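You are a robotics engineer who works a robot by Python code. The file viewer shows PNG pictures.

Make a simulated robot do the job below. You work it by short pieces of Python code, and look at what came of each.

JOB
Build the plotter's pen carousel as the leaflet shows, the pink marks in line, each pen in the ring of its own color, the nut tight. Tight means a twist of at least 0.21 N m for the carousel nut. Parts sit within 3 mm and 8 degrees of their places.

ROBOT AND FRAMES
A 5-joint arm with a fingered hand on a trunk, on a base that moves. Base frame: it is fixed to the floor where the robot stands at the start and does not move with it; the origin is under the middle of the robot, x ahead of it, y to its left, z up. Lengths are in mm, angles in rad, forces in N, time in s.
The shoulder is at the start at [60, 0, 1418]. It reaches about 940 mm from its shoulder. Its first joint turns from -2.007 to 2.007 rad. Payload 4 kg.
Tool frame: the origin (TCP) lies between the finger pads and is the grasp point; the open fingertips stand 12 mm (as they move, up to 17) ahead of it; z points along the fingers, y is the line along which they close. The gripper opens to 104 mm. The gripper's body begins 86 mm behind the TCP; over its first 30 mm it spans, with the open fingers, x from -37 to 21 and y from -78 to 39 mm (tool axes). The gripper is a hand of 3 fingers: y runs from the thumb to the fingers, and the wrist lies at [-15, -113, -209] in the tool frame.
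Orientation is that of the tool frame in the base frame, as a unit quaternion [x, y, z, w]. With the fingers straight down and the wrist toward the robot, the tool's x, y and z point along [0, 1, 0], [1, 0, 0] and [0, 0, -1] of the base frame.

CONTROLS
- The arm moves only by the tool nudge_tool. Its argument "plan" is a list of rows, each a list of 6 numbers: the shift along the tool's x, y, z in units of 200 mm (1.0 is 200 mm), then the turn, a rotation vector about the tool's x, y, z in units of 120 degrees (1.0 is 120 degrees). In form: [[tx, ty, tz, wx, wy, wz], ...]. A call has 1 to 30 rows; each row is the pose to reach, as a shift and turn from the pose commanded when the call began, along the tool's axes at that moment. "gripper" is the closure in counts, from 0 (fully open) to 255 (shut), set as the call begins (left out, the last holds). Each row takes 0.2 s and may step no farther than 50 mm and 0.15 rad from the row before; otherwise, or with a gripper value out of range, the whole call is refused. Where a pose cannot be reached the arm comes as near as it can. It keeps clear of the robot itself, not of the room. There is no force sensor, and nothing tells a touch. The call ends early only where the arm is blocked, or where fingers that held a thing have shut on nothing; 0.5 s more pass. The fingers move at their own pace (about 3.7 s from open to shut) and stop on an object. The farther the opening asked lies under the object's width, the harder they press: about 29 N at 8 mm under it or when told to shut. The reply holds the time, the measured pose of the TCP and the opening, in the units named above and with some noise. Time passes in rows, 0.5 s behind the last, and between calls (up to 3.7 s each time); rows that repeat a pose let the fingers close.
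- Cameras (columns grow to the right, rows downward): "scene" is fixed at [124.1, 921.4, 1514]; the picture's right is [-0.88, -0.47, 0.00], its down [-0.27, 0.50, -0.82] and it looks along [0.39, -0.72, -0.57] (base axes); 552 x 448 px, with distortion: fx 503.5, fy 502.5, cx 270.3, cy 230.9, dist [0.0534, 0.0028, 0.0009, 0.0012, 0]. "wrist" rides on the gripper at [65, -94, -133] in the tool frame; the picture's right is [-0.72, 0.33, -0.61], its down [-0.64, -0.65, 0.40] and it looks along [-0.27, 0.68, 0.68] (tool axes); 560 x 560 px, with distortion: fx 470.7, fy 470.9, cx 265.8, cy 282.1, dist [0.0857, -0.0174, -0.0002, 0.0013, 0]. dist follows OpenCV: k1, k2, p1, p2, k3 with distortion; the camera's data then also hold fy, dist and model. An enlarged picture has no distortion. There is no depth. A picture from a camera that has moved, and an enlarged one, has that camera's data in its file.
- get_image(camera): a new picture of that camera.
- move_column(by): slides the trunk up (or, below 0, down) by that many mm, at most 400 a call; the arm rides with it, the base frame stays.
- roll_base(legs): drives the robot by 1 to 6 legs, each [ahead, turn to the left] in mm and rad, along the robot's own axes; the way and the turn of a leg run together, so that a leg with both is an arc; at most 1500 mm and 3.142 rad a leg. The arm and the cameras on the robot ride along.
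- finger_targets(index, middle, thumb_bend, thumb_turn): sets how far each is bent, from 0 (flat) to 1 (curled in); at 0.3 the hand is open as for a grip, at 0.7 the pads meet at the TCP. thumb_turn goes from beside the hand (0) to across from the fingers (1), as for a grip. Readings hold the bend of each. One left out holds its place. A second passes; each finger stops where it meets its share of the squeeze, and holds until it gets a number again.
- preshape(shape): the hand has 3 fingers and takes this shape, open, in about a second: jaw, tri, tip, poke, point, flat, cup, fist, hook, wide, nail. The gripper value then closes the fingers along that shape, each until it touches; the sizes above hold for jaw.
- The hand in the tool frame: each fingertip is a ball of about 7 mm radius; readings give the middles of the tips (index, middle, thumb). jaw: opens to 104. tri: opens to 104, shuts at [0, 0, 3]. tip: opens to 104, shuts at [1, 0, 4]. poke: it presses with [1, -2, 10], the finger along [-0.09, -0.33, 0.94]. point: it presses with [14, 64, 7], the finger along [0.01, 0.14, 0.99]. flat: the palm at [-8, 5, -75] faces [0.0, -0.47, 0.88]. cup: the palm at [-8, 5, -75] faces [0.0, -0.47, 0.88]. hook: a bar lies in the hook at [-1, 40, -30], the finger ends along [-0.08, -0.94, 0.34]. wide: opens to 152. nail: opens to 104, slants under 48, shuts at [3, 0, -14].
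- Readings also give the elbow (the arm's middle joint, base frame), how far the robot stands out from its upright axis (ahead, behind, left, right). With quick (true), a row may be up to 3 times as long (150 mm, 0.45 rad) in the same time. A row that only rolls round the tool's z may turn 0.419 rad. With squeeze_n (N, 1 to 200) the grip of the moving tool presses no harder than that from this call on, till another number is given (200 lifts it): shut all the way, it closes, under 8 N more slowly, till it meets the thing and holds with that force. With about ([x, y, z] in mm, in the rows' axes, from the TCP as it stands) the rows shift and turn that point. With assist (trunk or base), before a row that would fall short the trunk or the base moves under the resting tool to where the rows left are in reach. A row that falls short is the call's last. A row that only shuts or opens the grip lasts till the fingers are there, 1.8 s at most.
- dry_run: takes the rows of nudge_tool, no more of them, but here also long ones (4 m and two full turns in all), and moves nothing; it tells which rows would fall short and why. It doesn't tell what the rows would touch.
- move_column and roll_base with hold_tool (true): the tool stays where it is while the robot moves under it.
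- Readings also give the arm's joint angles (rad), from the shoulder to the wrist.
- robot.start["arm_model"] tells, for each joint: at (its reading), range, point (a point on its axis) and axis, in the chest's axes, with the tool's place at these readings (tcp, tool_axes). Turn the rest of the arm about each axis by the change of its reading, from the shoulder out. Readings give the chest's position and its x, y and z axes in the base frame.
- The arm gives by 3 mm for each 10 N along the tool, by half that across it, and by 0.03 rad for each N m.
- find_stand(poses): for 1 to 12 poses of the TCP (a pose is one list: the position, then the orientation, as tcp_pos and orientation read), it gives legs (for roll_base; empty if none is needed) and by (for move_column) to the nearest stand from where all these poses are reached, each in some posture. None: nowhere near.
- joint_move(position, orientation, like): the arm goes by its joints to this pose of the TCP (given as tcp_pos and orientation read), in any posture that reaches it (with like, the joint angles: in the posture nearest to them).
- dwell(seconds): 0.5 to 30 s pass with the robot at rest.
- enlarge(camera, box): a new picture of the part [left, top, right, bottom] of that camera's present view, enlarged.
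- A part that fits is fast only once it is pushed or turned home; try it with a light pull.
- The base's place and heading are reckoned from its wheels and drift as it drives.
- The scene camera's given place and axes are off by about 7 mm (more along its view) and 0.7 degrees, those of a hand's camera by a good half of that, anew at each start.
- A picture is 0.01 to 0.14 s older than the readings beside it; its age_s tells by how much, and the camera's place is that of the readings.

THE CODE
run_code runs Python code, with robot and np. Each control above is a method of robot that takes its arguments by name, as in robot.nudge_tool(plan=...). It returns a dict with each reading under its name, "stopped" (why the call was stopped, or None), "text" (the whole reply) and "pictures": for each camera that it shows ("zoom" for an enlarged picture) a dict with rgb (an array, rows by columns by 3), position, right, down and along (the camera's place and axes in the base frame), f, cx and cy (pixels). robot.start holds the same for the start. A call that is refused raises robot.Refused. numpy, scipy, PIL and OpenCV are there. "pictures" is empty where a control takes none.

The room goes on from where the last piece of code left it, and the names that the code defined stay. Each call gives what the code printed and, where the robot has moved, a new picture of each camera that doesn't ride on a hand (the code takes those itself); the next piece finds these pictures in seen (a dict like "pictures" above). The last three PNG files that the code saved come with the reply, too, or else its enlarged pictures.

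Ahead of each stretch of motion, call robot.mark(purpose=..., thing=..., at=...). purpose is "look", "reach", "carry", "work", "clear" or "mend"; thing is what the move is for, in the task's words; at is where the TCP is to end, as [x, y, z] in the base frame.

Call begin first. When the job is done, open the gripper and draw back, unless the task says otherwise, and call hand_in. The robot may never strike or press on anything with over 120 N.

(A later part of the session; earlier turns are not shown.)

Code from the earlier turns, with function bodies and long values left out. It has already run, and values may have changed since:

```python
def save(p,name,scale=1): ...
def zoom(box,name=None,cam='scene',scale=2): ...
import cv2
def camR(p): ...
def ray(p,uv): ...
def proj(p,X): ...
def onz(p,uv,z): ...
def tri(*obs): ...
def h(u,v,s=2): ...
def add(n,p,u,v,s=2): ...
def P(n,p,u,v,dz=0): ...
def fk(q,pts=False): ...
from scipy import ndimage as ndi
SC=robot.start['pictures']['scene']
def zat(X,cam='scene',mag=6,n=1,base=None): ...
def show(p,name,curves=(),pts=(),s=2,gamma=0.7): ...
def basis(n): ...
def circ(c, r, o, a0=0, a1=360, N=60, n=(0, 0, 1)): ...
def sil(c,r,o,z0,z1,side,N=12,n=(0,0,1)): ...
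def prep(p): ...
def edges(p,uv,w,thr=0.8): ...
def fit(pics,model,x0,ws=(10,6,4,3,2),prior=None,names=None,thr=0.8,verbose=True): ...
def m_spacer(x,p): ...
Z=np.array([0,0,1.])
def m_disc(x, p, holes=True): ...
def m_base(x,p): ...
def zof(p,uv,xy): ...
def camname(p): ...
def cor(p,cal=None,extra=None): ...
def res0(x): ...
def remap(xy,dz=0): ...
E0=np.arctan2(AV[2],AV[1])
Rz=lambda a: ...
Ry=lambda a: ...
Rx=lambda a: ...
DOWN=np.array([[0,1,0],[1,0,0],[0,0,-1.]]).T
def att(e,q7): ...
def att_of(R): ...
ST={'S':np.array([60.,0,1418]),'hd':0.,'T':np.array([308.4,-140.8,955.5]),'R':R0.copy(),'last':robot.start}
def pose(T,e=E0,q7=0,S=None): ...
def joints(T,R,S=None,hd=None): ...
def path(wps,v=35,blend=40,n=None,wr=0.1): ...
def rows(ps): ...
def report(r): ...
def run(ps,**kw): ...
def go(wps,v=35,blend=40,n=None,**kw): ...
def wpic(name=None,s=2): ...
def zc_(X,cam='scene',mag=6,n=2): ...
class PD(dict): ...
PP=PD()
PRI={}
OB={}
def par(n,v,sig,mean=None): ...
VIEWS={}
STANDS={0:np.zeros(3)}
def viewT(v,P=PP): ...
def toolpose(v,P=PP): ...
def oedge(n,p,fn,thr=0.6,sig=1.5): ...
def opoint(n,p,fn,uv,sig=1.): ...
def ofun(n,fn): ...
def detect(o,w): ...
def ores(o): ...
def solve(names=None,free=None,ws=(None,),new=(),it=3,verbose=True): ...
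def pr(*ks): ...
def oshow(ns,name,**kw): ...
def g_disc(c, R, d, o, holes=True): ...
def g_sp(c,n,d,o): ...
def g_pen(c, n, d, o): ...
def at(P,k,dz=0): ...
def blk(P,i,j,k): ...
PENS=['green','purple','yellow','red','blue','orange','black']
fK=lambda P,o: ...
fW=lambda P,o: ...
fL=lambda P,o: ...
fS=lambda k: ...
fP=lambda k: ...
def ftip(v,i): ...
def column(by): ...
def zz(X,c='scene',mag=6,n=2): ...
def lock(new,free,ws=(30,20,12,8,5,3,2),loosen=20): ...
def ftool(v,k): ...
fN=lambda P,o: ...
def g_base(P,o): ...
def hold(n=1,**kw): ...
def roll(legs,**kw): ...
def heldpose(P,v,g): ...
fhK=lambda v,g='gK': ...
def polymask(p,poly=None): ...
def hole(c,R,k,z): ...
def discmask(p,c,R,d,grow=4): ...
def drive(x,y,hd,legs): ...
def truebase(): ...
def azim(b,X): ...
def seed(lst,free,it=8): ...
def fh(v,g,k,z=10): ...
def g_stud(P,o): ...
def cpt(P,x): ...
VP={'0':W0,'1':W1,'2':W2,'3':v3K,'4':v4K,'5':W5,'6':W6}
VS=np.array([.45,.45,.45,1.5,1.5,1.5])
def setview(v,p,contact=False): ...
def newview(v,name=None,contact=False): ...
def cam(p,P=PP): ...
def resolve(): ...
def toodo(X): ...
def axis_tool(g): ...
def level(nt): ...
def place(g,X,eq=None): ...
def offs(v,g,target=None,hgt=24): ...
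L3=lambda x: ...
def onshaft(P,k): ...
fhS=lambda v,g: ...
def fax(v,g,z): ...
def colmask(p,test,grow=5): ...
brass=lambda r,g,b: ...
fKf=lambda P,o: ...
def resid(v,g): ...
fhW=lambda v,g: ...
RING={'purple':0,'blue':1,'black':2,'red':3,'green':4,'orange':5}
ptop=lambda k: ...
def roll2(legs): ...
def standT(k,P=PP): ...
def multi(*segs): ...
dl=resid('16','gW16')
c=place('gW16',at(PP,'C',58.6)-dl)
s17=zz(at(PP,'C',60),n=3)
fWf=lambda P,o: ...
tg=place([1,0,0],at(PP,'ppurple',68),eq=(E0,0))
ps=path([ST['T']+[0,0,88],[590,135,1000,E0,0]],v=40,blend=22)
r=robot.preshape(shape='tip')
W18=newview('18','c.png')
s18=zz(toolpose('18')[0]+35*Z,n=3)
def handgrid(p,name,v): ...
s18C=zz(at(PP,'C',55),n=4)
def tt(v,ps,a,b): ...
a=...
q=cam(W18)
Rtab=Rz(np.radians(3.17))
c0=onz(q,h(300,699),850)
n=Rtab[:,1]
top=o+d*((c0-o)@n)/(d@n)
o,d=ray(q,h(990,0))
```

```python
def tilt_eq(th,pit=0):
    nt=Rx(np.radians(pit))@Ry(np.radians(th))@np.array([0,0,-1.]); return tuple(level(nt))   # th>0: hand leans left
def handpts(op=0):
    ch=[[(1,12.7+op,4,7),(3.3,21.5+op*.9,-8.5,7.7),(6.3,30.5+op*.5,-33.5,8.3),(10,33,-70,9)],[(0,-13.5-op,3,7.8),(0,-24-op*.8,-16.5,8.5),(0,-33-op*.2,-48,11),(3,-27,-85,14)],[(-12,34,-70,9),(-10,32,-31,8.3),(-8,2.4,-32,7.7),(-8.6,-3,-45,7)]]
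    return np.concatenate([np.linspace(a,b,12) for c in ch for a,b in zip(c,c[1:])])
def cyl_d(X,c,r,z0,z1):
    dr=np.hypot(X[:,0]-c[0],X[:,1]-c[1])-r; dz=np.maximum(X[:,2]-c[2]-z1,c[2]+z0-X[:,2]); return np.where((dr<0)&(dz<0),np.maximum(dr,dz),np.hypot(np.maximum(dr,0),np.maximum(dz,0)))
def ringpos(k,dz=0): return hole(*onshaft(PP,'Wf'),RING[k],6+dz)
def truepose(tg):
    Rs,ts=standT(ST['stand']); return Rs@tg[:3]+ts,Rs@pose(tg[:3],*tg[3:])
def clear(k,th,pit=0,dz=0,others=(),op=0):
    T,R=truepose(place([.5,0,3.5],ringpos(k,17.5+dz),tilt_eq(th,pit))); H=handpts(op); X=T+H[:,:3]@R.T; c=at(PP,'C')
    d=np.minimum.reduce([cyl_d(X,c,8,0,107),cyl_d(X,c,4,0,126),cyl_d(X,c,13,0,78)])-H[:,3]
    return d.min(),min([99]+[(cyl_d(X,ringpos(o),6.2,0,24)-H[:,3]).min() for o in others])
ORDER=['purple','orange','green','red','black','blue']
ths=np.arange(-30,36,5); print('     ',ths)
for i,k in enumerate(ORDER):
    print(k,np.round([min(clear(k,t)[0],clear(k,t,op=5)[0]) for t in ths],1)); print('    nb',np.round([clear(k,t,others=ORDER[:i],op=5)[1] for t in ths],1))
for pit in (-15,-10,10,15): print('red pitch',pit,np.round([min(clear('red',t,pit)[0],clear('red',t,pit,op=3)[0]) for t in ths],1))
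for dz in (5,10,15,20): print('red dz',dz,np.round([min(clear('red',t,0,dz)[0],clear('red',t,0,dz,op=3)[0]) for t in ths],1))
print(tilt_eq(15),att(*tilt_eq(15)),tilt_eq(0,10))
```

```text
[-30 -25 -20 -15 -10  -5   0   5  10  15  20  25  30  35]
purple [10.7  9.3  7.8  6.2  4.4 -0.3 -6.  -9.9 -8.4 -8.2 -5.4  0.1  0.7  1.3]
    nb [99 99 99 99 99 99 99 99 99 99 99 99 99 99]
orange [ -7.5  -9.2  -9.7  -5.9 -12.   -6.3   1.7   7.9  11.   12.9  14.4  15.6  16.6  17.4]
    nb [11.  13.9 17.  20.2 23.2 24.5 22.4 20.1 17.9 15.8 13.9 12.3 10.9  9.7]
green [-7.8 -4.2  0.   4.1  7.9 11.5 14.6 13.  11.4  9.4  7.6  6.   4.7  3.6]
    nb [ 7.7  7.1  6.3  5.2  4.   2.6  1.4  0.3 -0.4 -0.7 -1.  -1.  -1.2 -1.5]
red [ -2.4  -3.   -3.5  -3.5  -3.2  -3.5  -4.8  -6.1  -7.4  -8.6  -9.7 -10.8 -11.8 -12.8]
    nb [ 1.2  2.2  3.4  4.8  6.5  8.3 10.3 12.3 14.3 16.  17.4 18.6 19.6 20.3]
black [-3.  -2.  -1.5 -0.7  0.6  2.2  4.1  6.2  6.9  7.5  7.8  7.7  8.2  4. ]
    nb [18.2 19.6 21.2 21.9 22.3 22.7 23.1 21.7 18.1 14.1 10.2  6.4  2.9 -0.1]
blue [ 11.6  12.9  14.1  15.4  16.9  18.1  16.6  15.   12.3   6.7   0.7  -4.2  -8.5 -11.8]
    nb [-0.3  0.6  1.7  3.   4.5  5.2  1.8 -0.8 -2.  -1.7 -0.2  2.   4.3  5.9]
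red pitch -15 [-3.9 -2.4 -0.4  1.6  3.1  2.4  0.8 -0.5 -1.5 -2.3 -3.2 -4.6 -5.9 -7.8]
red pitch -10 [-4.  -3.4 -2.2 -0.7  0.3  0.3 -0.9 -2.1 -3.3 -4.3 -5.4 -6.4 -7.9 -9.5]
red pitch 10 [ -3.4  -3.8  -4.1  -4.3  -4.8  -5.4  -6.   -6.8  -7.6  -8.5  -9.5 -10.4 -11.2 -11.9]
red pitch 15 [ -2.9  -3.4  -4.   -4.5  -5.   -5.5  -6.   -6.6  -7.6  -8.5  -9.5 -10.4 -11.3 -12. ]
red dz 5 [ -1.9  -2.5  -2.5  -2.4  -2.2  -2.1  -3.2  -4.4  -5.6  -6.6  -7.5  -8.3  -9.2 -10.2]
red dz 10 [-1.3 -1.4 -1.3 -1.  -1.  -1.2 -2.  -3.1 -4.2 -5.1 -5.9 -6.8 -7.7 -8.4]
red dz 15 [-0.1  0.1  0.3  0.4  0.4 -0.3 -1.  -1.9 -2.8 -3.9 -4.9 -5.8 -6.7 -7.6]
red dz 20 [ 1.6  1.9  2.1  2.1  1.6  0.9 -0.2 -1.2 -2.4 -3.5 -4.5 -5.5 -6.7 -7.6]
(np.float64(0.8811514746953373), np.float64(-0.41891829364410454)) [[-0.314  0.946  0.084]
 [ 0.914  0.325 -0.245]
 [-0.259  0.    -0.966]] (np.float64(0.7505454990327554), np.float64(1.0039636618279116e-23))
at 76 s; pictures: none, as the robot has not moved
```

```python
TILT={'purple':(-12,0),'orange':(6,0),'green':(-5,0),'red':(-8,-14),'black':(3,0),'blue':(-6,0)}
PINCH=np.array([.5,0,3.5]); GH=17.0
def penG(k,dz=0): return at(PP,'p'+k,PP['blk'][5]+GH+dz)
k='purple'; eq=tilt_eq(*TILT[k]); tg=place(PINCH,penG(k,21),eq)
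go([tg],v=22,gripper=175)
def lookpen(k,v):
    W=newview(v); p=zz(penG(k,-5),'wrist',2.2,2); ns=[]
    i=PENS.index(k)
    for o in [k]+[o for o in PENS[max(0,i-1):i] if o not in DONE]:
        oedge(v+o,p,fP(o),sig=3); ns.append(v+o)
    lock(ns,['v'+v],(12,8,5,3,2),3); pr('v'+v); oshow(ns,'a.png'); T,R=toolpose(v); print('pen off',penG(k)-(T+R@PINCH))
DONE=[]
lookpen(k,'19'); s19=zz(toolpose('19')[0]+15*Z,n=2); handgrid(s19,'b.png','19')
```

```text
t 78.1 stopped None cmd [618.714  44.518 938.3  ] err [-0.414 -0.218  1.4  ] rot err mrad [ 1.692 -2.087 -6.076] open 32.8 tips [[-0.3, 23.3, 4.0], [-9.9, -3.6, -45.7], [0.3, -24.4, 2.5]] bend [0.58, 0.93, 0.58, 1.0]
{'19purple': (0.27, 84), '19green': (0.25, 90)}
v19 [-0.568 -0.328 -0.15   0.682  0.228 -1.98 ] +- [0.26 0.18 0.49 3.63 4.01 3.19]
pen off [  0.887   0.289 -21.538]
at 78 s; pictures: scene, a.png, b.png
```

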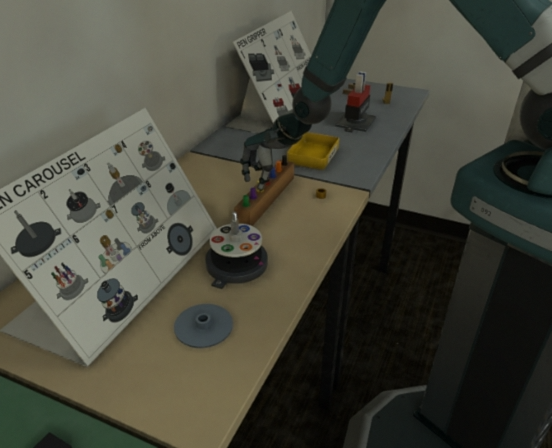

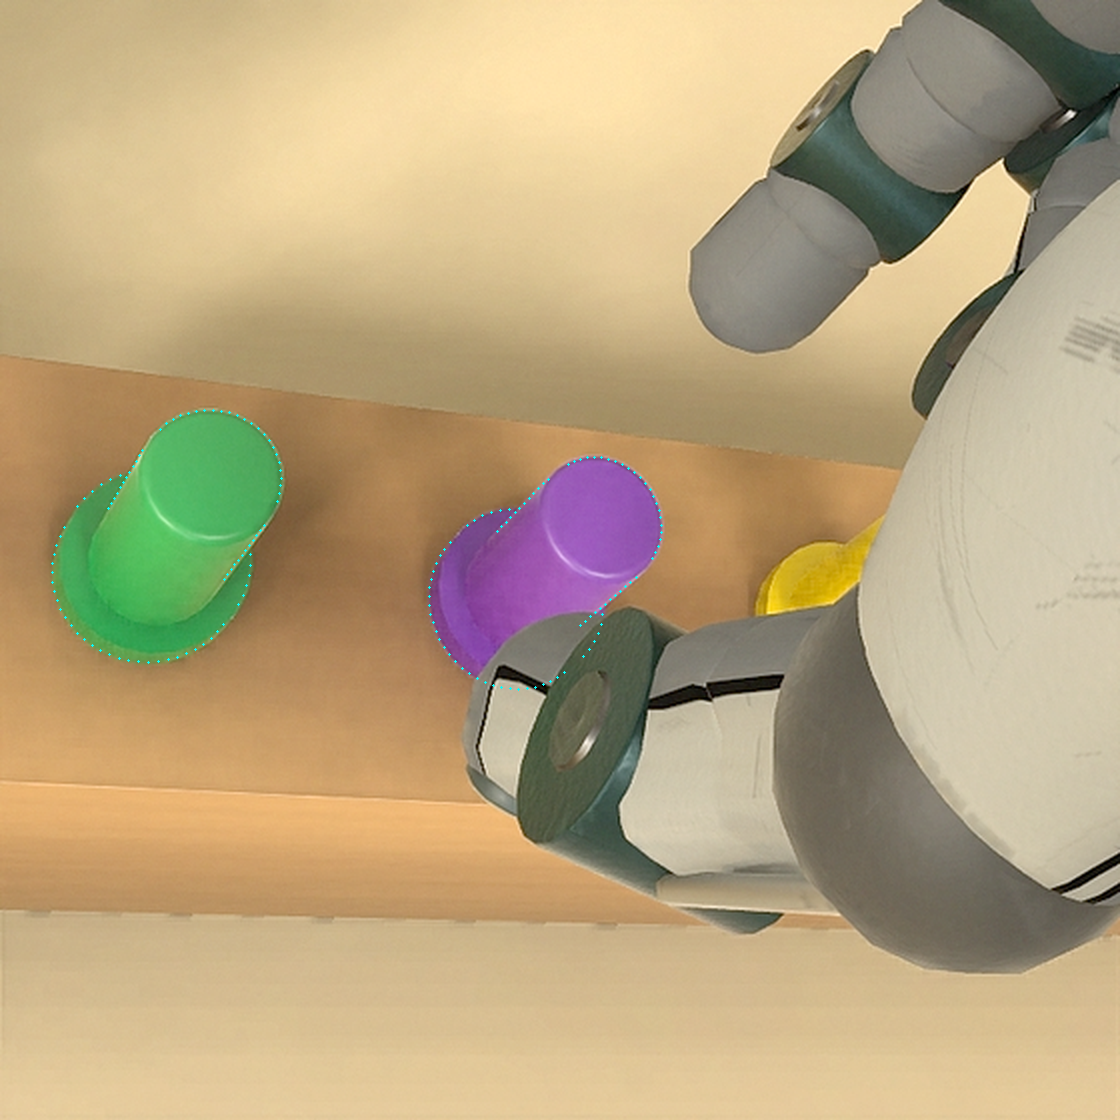

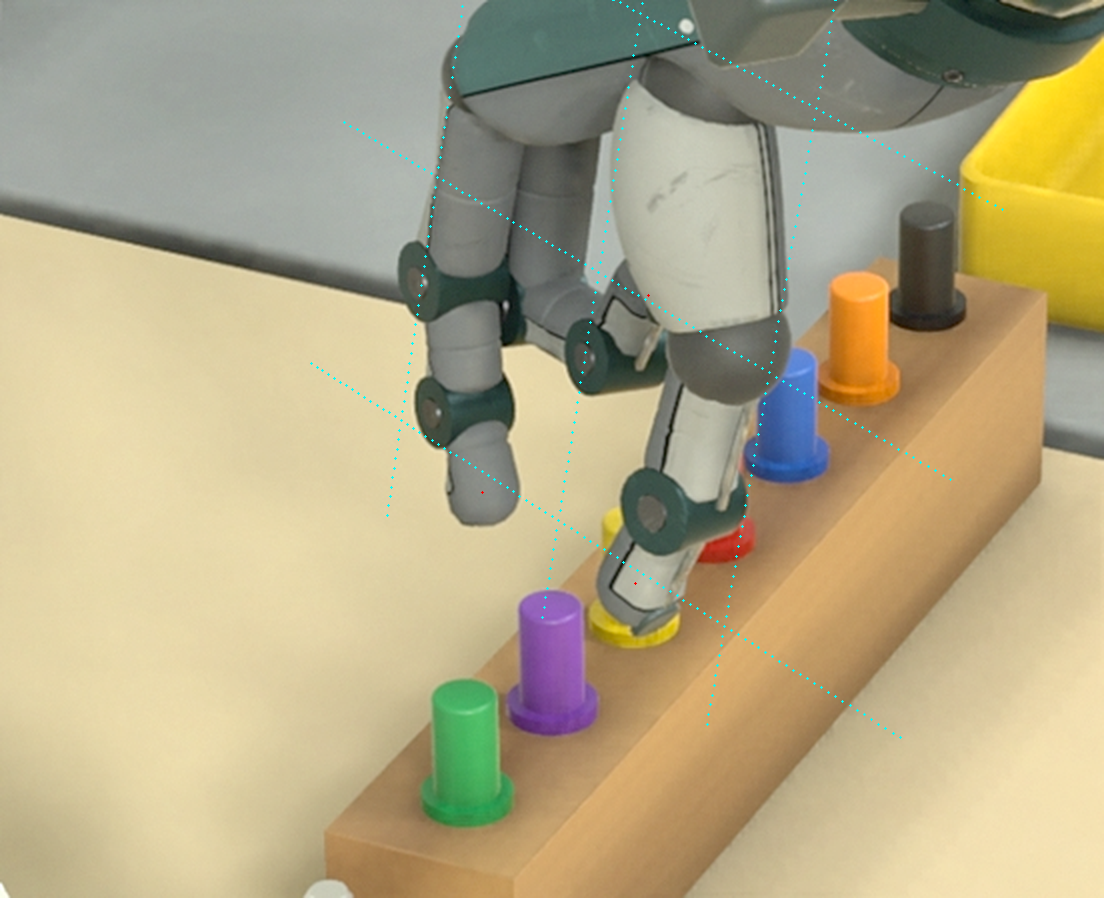

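```python
PINCH=np.array([.3,0,3.5])
def grippen(k,v):
    eq=tilt_eq(*TILT[k]); dl=resid(v,PINCH); tg=place(PINCH,penG(k)-dl,eq)
    go([tg],v=16,gripper=195); hold(1,gripper=255,squeeze_n=8)
    A=att(*eq); nt=A.T@Z; m=DOWN@nt; ax=np.cross(Z,m); rv=ax/(np.linalg.norm(ax)+1e-12)*np.arccos(m[2])
    par('g'+k,np.r_[PINCH-GH*nt,1000*rv[:2],0],[2,2,1.5,80,80,.01])
def carrypen(k,hov=54,zc=140):
    robot.mark(purpose='carry',thing=k+' pen',at=L3(place('g'+k,ringpos(k))))
    tg=place('g'+k,ringpos(k,hov)); up=zc-47
    run(multi(([ST['T']+[0,0,up+8],tg+[0,0,zc-64-hov+8,0,0],tg],dict(v=34,blend=[25,18]))))
grippen(k,'19'); carrypen(k)
W20=newview('20','c.png'); c,R=heldpose(PP,'20','g'+k); s20=zz(c-15*Z,n=3); v20=zz(c-20*Z,'wrist',2.5,2)
fhP=lambda v,g:(lambda P,o:(lambda c,R:g_pen(c,R[:,2],P['dP'],o))(*heldpose(P,v,g)))
oedge('s20',s20,fhP('20','g'+k)); oedge('20',v20,fhP('20','g'+k),sig=3); oshow('s20','a.png'); oshow('20','b.png')
```

```text
t 79.2 stopped None cmd [619.688  44.967 916.804] err [ 0.212 -0.067  2.796] rot err mrad [ 1.693 -2.086 -7.146] open 22.6 tips [[0.6, 18.9, 3.7], [-9.9, -3.6, -45.7], [0.2, -19.6, 2.7]] bend [0.6, 0.93, 0.61, 1.0]
t 80.7 stopped None cmd [619.688  44.967 916.804] err [ 0.012 -0.267  2.696] rot err mrad [ 1.693 -2.086 -7.146] open 7.9 tips [[1.6, 8.4, 3.6], [-9.1, -4.6, -51.2], [-0.2, -14.4, 2.8]] bend [0.68, 0.96, 0.65, 1.0]
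t 83.4 stopped None cmd [532.3   201.222 988.396] err [-0.7   -1.022  0.704] rot err mrad [ 1.628 -4.767 -2.674] open 7.9 tips [[1.6, 8.4, 3.6], [-8.9, -1.8, -59.3], [0.9, -12.8, 3.2]] bend [0.68, 1.0, 0.65, 1.0]
at 83 s; pictures: scene, c.png, a.png, b.png
```

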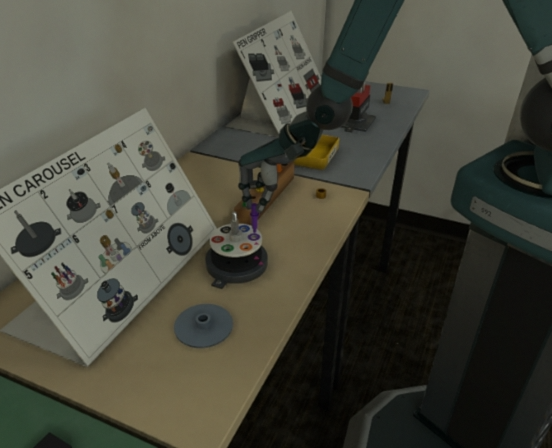

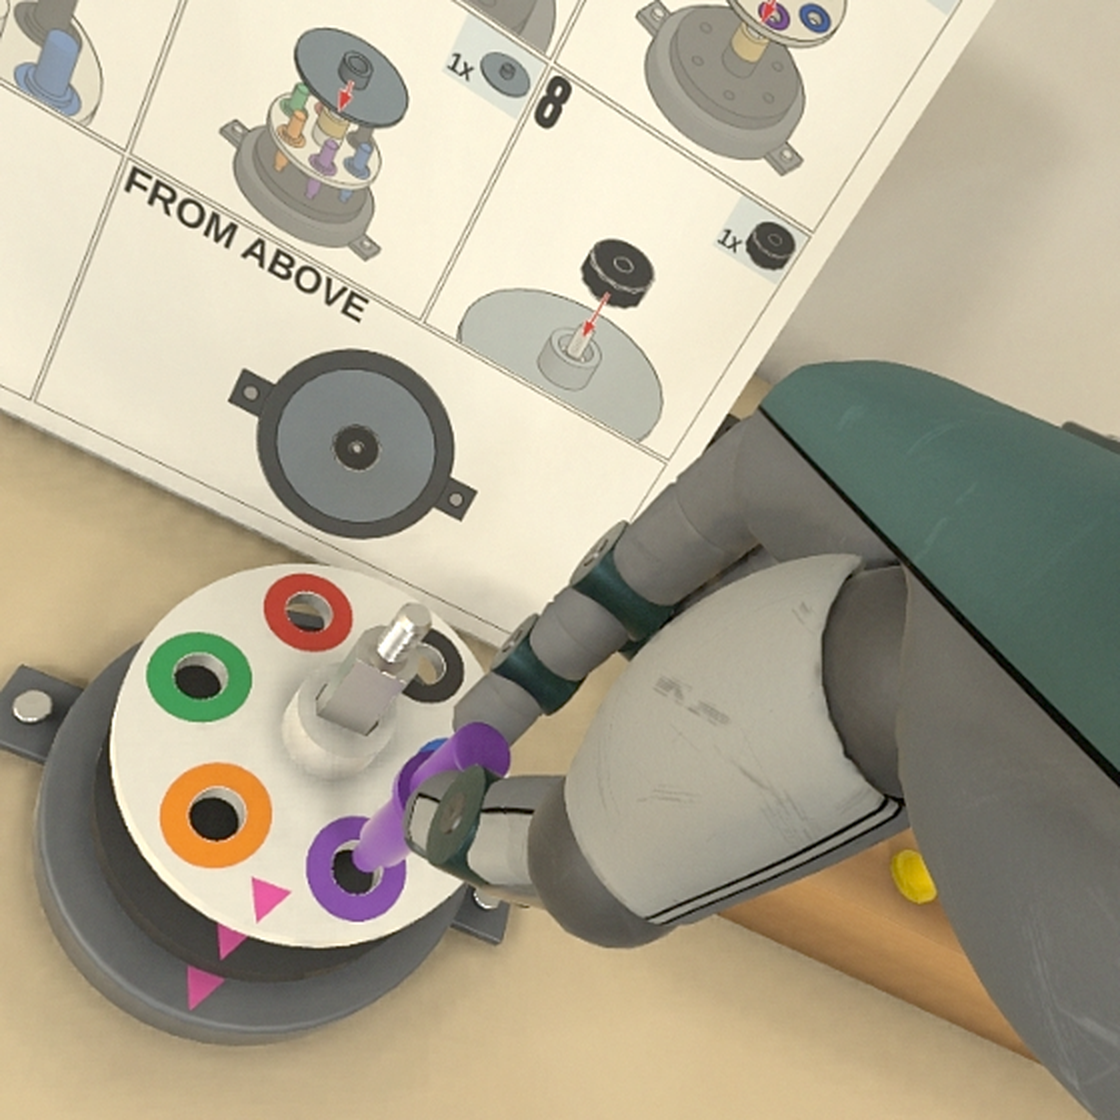

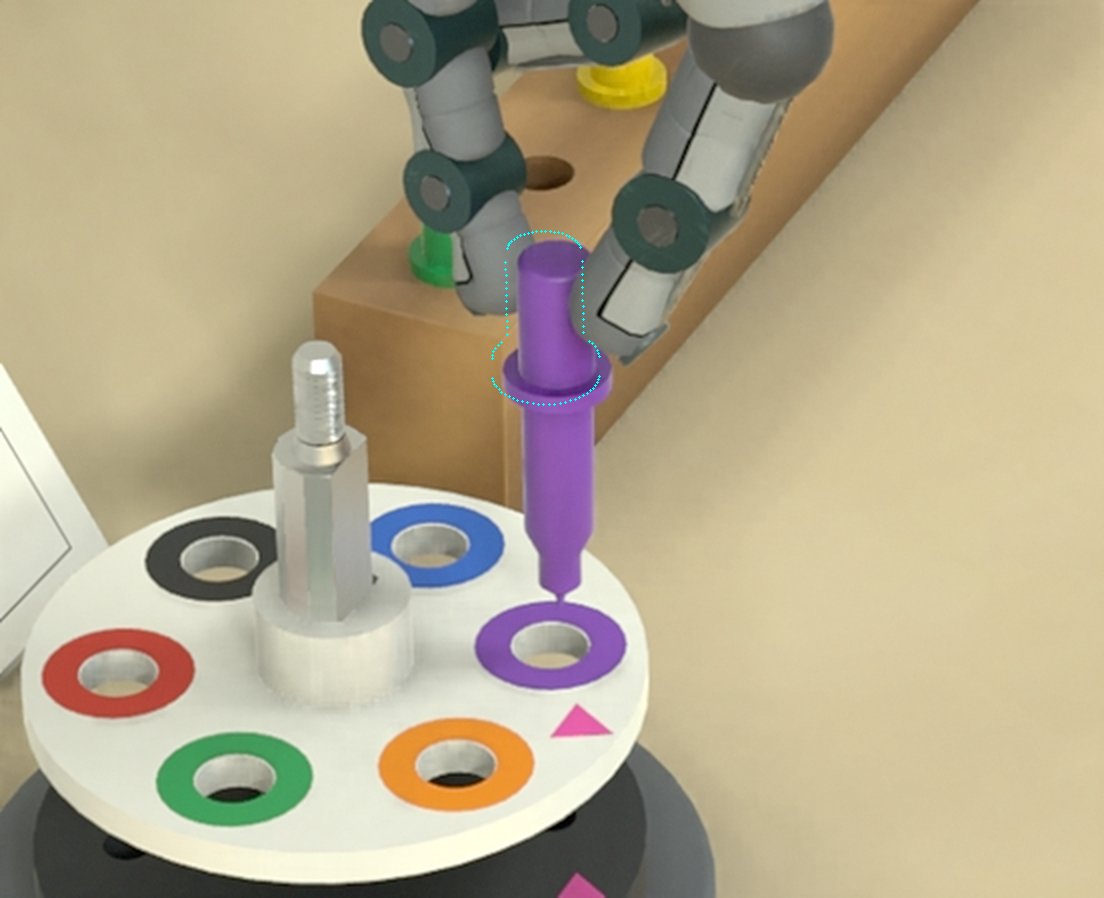

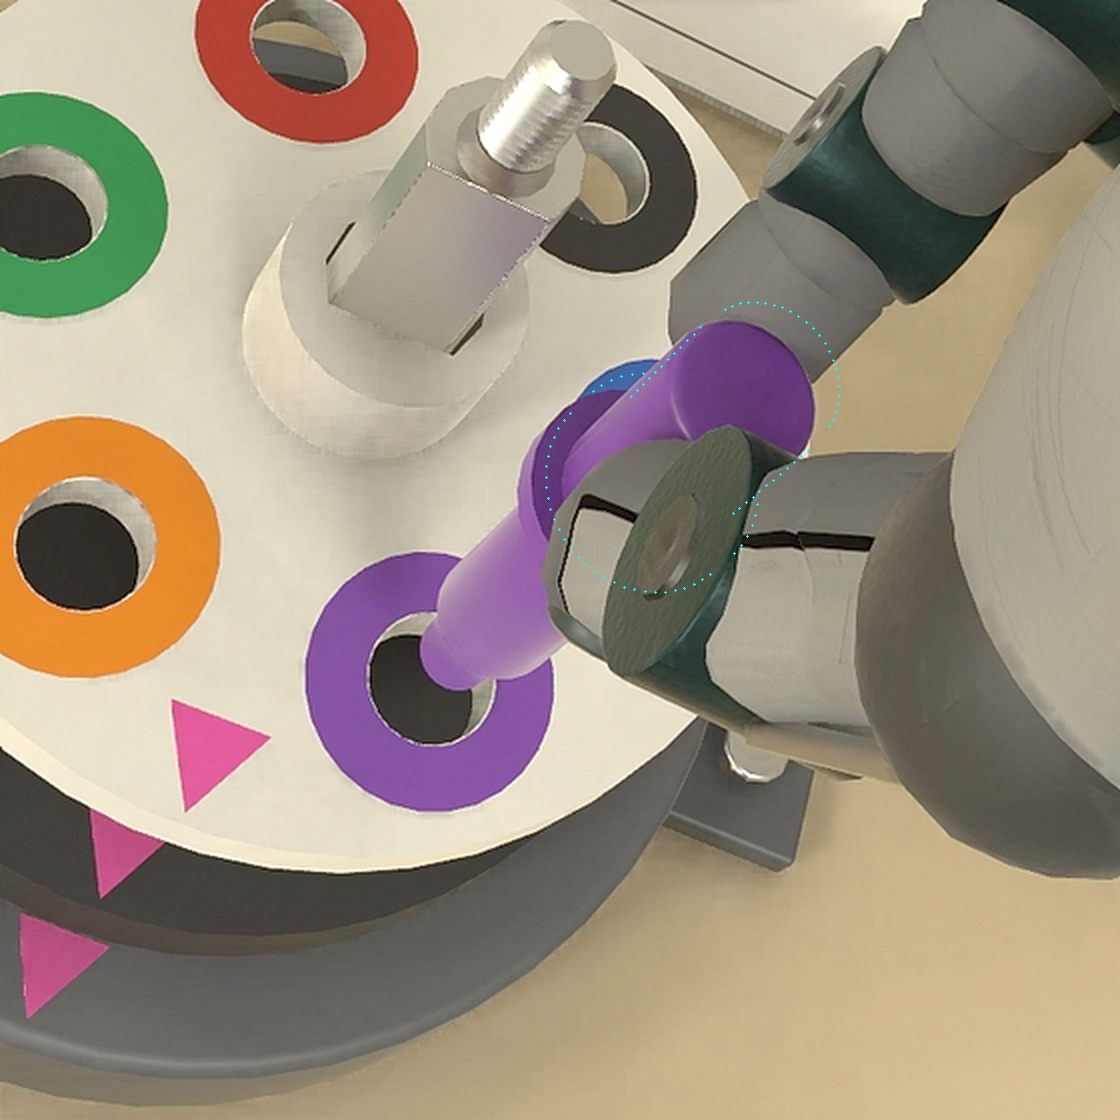

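```python
par('dQ',[5.75,3.4],.5)
def g_penfull(c,n,P,o):
    d=P['dP']; q=P['dQ']
    return [circ(c+n*d[0],d[1]-.2,o,100,260,24,n),sil(c,d[1],o,6,d[0]-2,1,14,n),sil(c,d[1],o,6,d[0]-2,-1,14,n),circ(c,d[2],o,45,88,8,n),circ(c,d[2],o,-88,-45,8,n),circ(c+n*d[3],d[2],o,92,125,6,n),circ(c+n*d[3],d[2],o,-125,-92,6,n),sil(c,q[0],o,-26,-13,1,16,n),sil(c,q[0],o,-26,-13,-1,16,n)]+([sil(c,q[1],o,-39,-35,1,6,n),sil(c,q[1],o,-39,-35,-1,6,n)] if o[2]>1400 else [])
fhP=lambda v,g:(lambda P,o:(lambda c,R:g_penfull(c,R[:,2],P,o))(*heldpose(P,v,g)))
def handmask(p,v,H,behind,grow=1.5):
    q=cam(p); T,R=toolpose(v); X=T+H[:,:3]@R.T; uv=proj(q,X); dep=(X-q['position'])@q['along']; lim=(np.array(behind)-q['position'])@q['along']
    m=np.ones(p['rgb'].shape[:2],np.uint8)
    for (u,w),dd,rr in zip(uv,dep,H[:,3]):
        if dd<lim: cv2.circle(m,(int(u),int(w)),int(q['f']*(rr+grow)/dd),0,-1)
    return m.astype(bool)
def coarse(n,rng):
    o=OB[n]; q=cam(o['p']); cs=o['fn'](PP,q['position']); uv=[proj(q,c) for c in cs]
    t=np.concatenate([np.gradient(u,axis=0) for u in uv]); t/=np.linalg.norm(t,axis=1)[:,None]; nn=np.c_[t[:,1],-t[:,0]]; uv=np.concatenate(uv); X=np.concatenate(cs)
    g=np.log(np.asarray(o['p']['rgb'],float)+12); sg=max(1.2,rng/20); gx=ndi.gaussian_filter(g,(sg,sg,0),order=(0,1,0)); gy=ndi.gaussian_filter(g,(sg,sg,0),order=(1,0,0)); Hh,Ww=g.shape[:2]
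    m=o.get('mask'); m=np.ones((Hh,Ww),bool) if m is None else m; best=(-1,0,0)
    for du in range(-rng,rng+1):
        for dv in range(-rng,rng+1):
            i=np.clip(np.round(uv[:,1]+dv).astype(int),0,Hh-1); j=np.clip(np.round(uv[:,0]+du).astype(int),0,Ww-1)
            a=np.linalg.norm(gx[i,j]*nn[:,:1]+gy[i,j]*nn[:,1:],axis=1); b=np.linalg.norm(gx[i,j]*t[:,:1]+gy[i,j]*t[:,1:],axis=1)
            s=(np.minimum(np.maximum(a-2*b,0)*sg,0.15)*m[i,j]).sum()
            if s>best[0]: best=(s,du,dv)
    def f(P): return np.concatenate(o['fn'](P,q['position'])).mean(0)
    u=proj(q,X.mean(0))[0]+best[1:]; return (o['p'],f,((u[0]+.5)*2-.5,(u[1]+.5)*2-.5))
def fitpen(k,v,new=True):
    g='g'+k
    if new: newview(v)
    c,R=heldpose(PP,v,g); s=zz(c-15*Z,n=3); w=zz(c-5*Z,'wrist',3,3); wc=zz(at(PP,'C',64),'wrist',2.3,2); H=handpts()
    oedge(v+'Wf',wc,fWf,sig=2); OB[v+'Wf']['mask']=handmask(wc,v,H,at(PP,'C',0),3); lock([v+'Wf'],['v'+v],(10,6,3,2),3)
    oedge('s'+v,s,fhP(v,g),.4); oedge(v,w,fhP(v,g),.4,sig=3); OB[v]['mask']=handmask(w,v,H[36:72],c); OB['s'+v]['mask']=handmask(s,v,H[36:72],c,1)
    seed([coarse(v,30),coarse('s'+v,14)],[g]); lock([v,'s'+v],[g],(14,10,6,4,3,2,2)); pr(g,'v'+v)
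    oshow('s'+v,'a.png'); oshow(v,'b.png'); c,R=heldpose(PP,v,g); print('collar off',c-ringpos(k),'tip off',c-42*R[:,2]-ringpos(k),'axis',R[:,2])
fitpen('purple','20',False); solve(['20','s20'],['gpurple','dQ']); pr('dQ','gpurple')
c,R=heldpose(PP,'20','gpurple'); print([ (zof(cam(s20),h(560,v),c[:2])-c)[2] for v in (528,560,582,604)])
```

```text
{'20Wf': (0.24, 248)}
seed [ 0.694 -0.241 -0.46  -0.302]
{'20': (0.25, 75), 's20': (0.25, 104)}
gpurple [  -2.131   -2.204   21.111 -201.345    1.113    0.   ] +- [0.1  0.11 0.15 4.84 5.11 0.01]
v20 [-0.779  0.144  0.833  0.56  -1.477  0.637] +- 0
collar off [-2.958  1.221 54.365] tip off [-2.802  1.612 12.367] axis [-0.004 -0.009  1.   ]
{}
dQ [5.757 3.423] +- [0.08 0.16]
gpurple [  -2.134   -2.202   21.111 -201.583    1.02    -0.   ] +- [0.11 0.11 0.15 5.18 5.27 0.01]
[np.float64(-28.469830781944097), np.float64(-34.90738306707624), np.float64(-39.361344735793864), np.float64(-43.83844446001103)]
at 83 s; pictures: a.png, b.png
```

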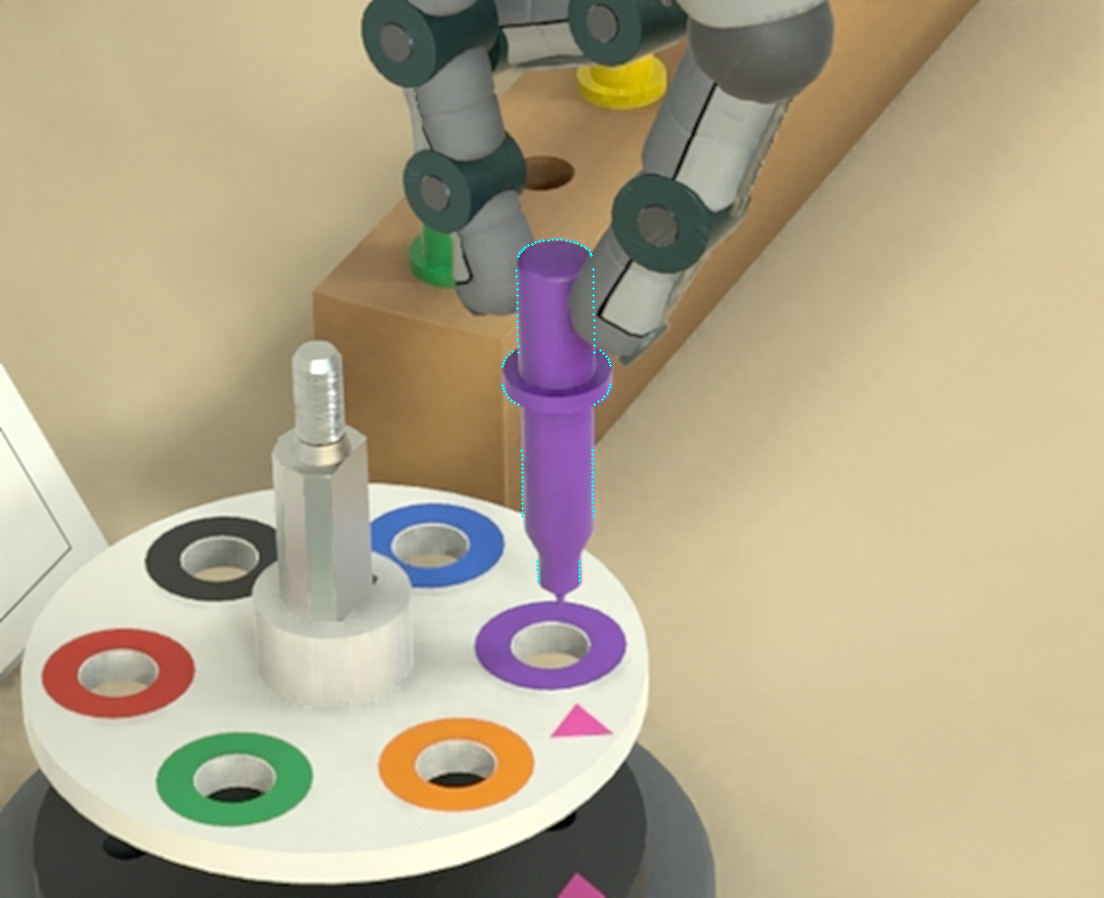

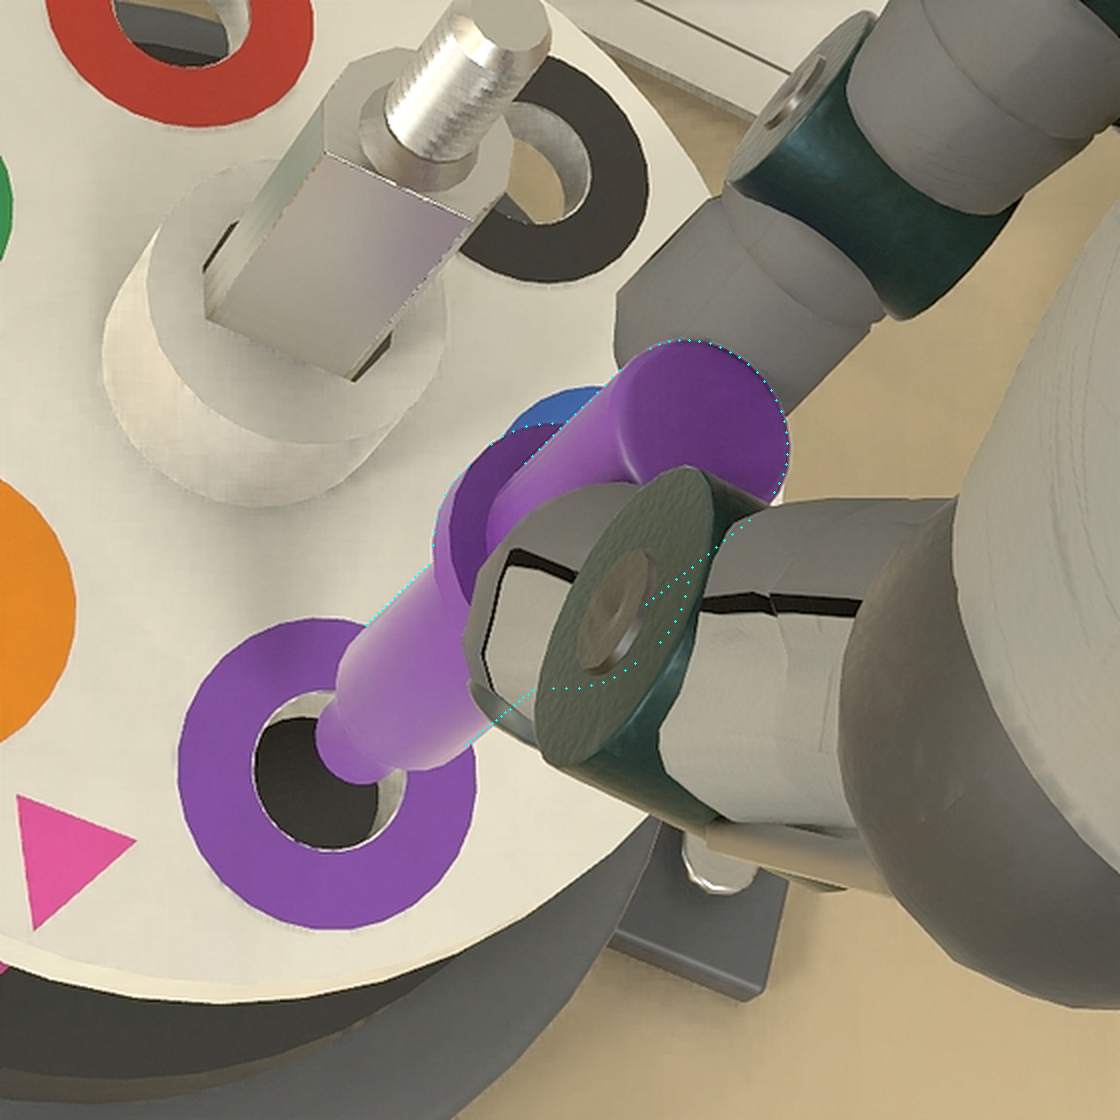

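```python
def penseat(k,dz=0):
    a=ringpos(k,dz); b=hole(*onshaft(PP,'Kf'),RING[k],10); a[:2]=(a[:2]+b[:2])/2; return a
def inspen(k,v,end=0.2):
    g='g'+k; dl=resid(v,g); a=place(g,penseat(k,47)-dl); c=place(g,penseat(k,end)-dl)
    go([a,c],v=11,blend=2)
def checkpen(k,name='a.png',s=None):
    s=s or zz(at(PP,'C',62),n=3); par('f'+k,[0,0,0,0,0],[.4,.4,10,40,40])
    def fn(P,o):
        x=P['f'+k]; c=hole(*onshaft(P,'Wf'),RING[k],6)+x[:3]; return g_pen(c,np.array([x[3]/1000,x[4]/1000,1]),P['dP'],o)
    oedge('tmp',s,fn); lock(['tmp'],['f'+k],(6,4,3,2)); pr('f'+k)
    if name: oshow('tmp',name)
    OB.pop('tmp')
inspen('purple','20'); checkpen('purple'); wpic('c.png');
```

```text
t 85.2 stopped None cmd [535.558 200.074 934.251] err [ 0.942  0.526 -0.051] rot err mrad [ 2.576 -3.366 -3.967] open 7.9 tips [[1.6, 8.4, 3.6], [-8.9, -1.8, -59.3], [0.9, -12.8, 3.2]] bend [0.68, 1.0, 0.65, 1.0]
{'tmp': (0.29, 84)}
fpurple [ 0.811  0.443 -0.036 11.607 31.414] +- [ 0.24  0.35  0.41 16.89 24.83]
at 85 s; pictures: scene, a.png, c.png
```

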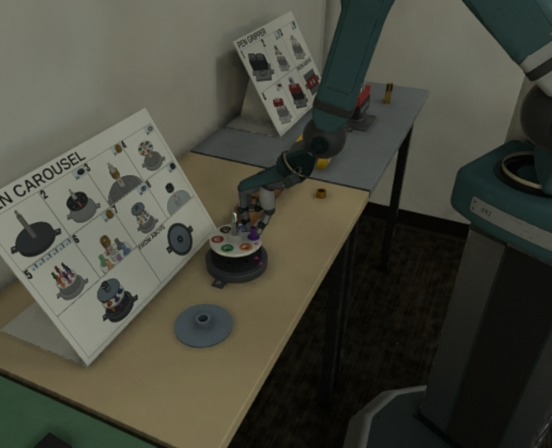

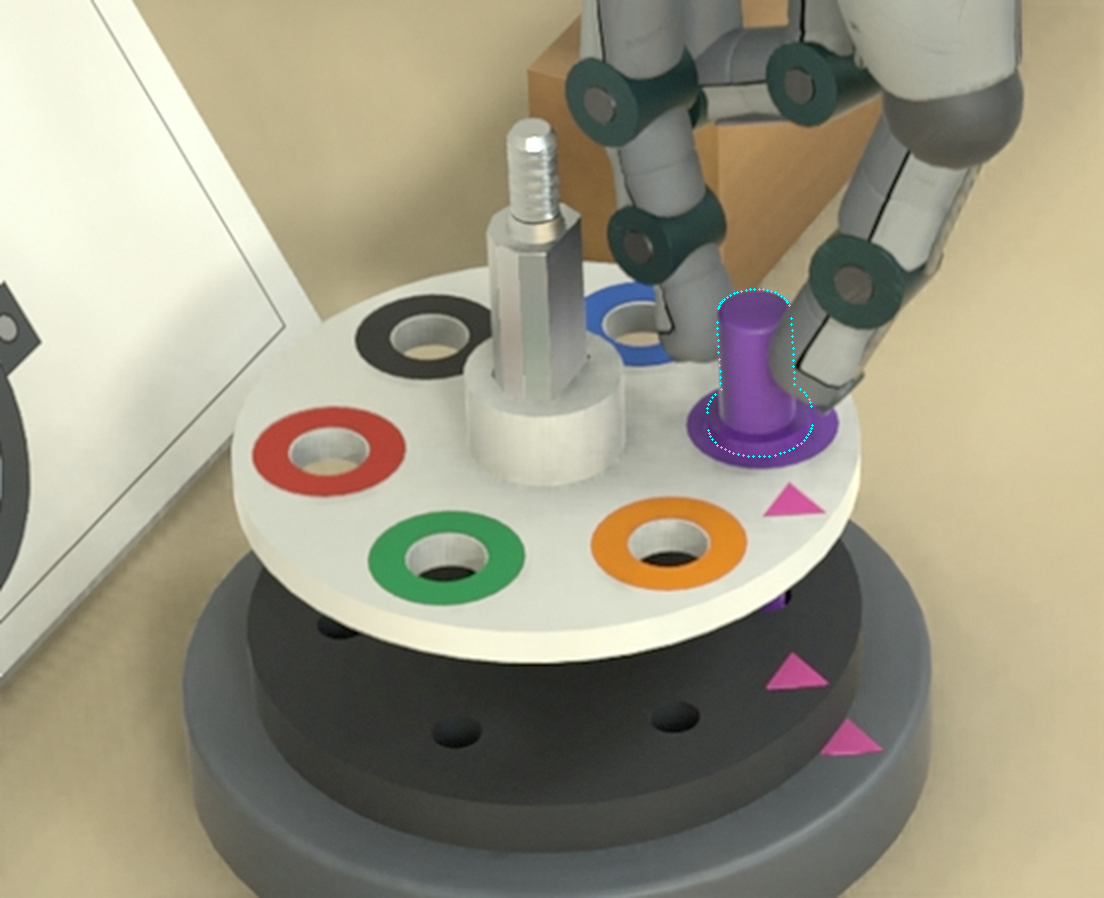

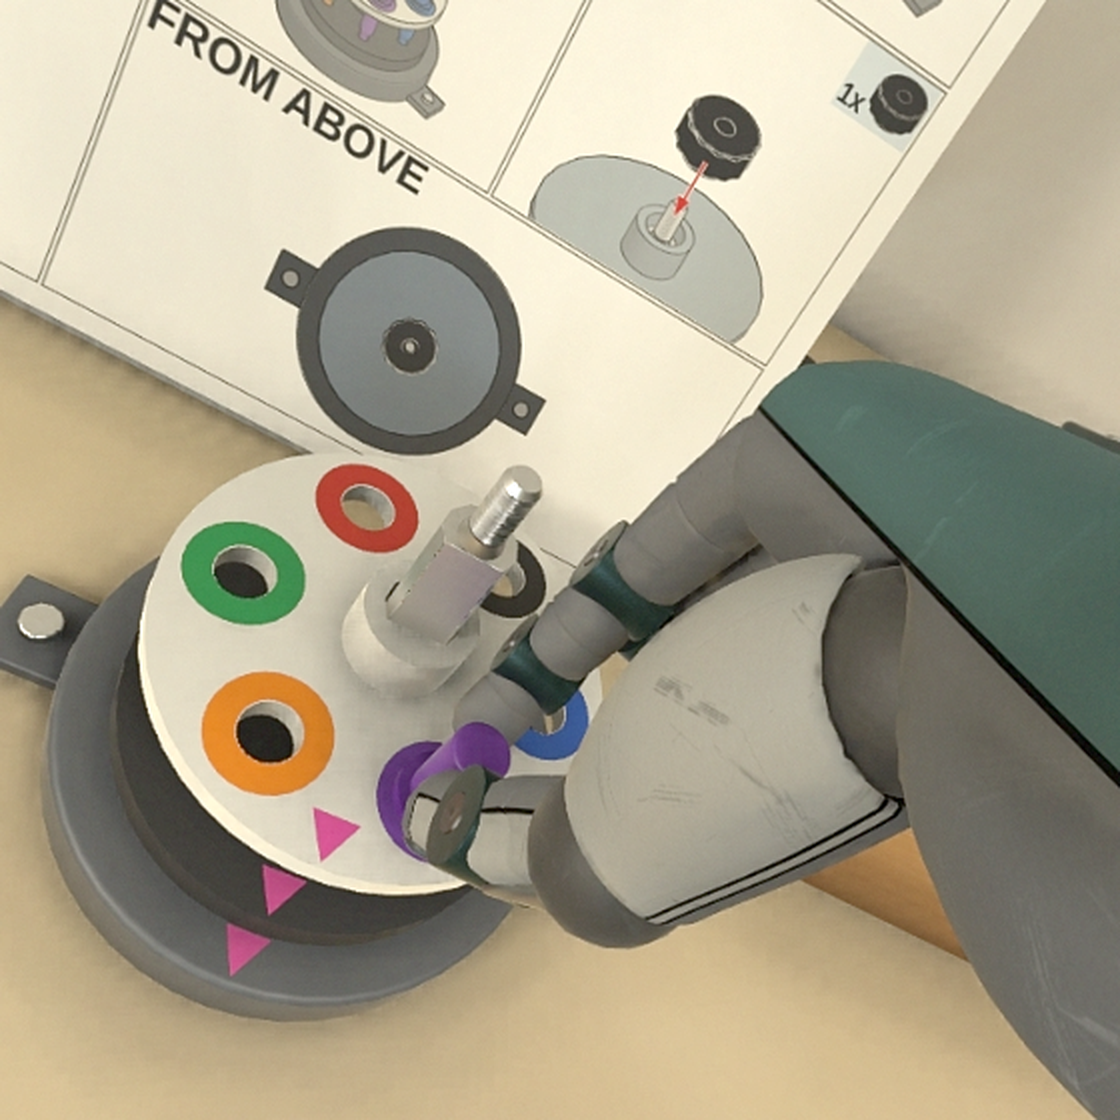

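```python
def refitW():
    for n in [n for n in OB if n.endswith('Wf')]: OB.pop(n)
    s=zz(at(PP,'C',58),n=4); oedge('sWf',s,fWf); lock(['sWf','seatW'],['Wf'],(6,4,3,2)); pr('Wf'); return s
def nextpen(prev,k,v,rise=62):
    robot.mark(purpose='clear',thing=prev+' pen',at=L3(ST['T']+[0,0,rise-10]))
    hold(1,gripper=200); DONE.append(prev)
    eq=tilt_eq(*TILT[k]); tg=place(PINCH,penG(k,21),eq)
    robot.mark(purpose='reach',thing=k+' pen',at=L3(tg-[0,0,21,0,0]))
    ps=path([ST['T']+[0,0,rise+10],tg+[0,0,30,0,0],tg],v=36,blend=[14,25]); run(ps)
    s=refitW(); checkpen(prev,'b.png',s); lookpen(k,v)
PINCH=np.array([.6,-1.2,3.5])
nextpen('purple','orange','21',rise=40)
```

```text
t 86.6 stopped None cmd [535.558 200.074 934.251] err [1.042 0.526 0.249] rot err mrad [ 5.268 -6.024 -7.046] open 24.1 tips [[-0.1, 19.2, 4.0], [-8.2, -4.0, -49.7], [0.4, -19.7, 3.0]] bend [0.6, 0.95, 0.61, 1.0]
t 89.9 stopped None cmd [625.293 -98.903 938.524] err [-1.993 -0.797  1.276] rot err mrad [ 0.535 -1.953 -5.616] open 24.1 tips [[-0.1, 19.2, 4.0], [-8.5, -4.2, -47.1], [0.4, -19.7, 3.0]] bend [0.61, 0.93, 0.61, 1.0]
{'sWf': (0.24, 290), 'seatW': (0.01, 1)}
Wf [   0.099    0.085   58.035   -0.673    1.357 -175.463] +- [0.12 0.18 0.14 1.8  2.01 0.16]
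{'tmp': (0.26, 86)}
fpurple [ 0.279  0.137  0.112 -7.087 30.316] +- [ 0.24  0.35  0.41 16.55 24.21]
{'21orange': (0.24, 90), '21blue': (0.23, 90)}
v21 [-0.955 -0.211  0.452 -0.2    0.673 -1.347] +- [0.25 0.23 0.45 3.48 3.92 2.94]
pen off [  1.898   0.427 -22.091]
at 90 s; pictures: scene, b.png, a.png
```

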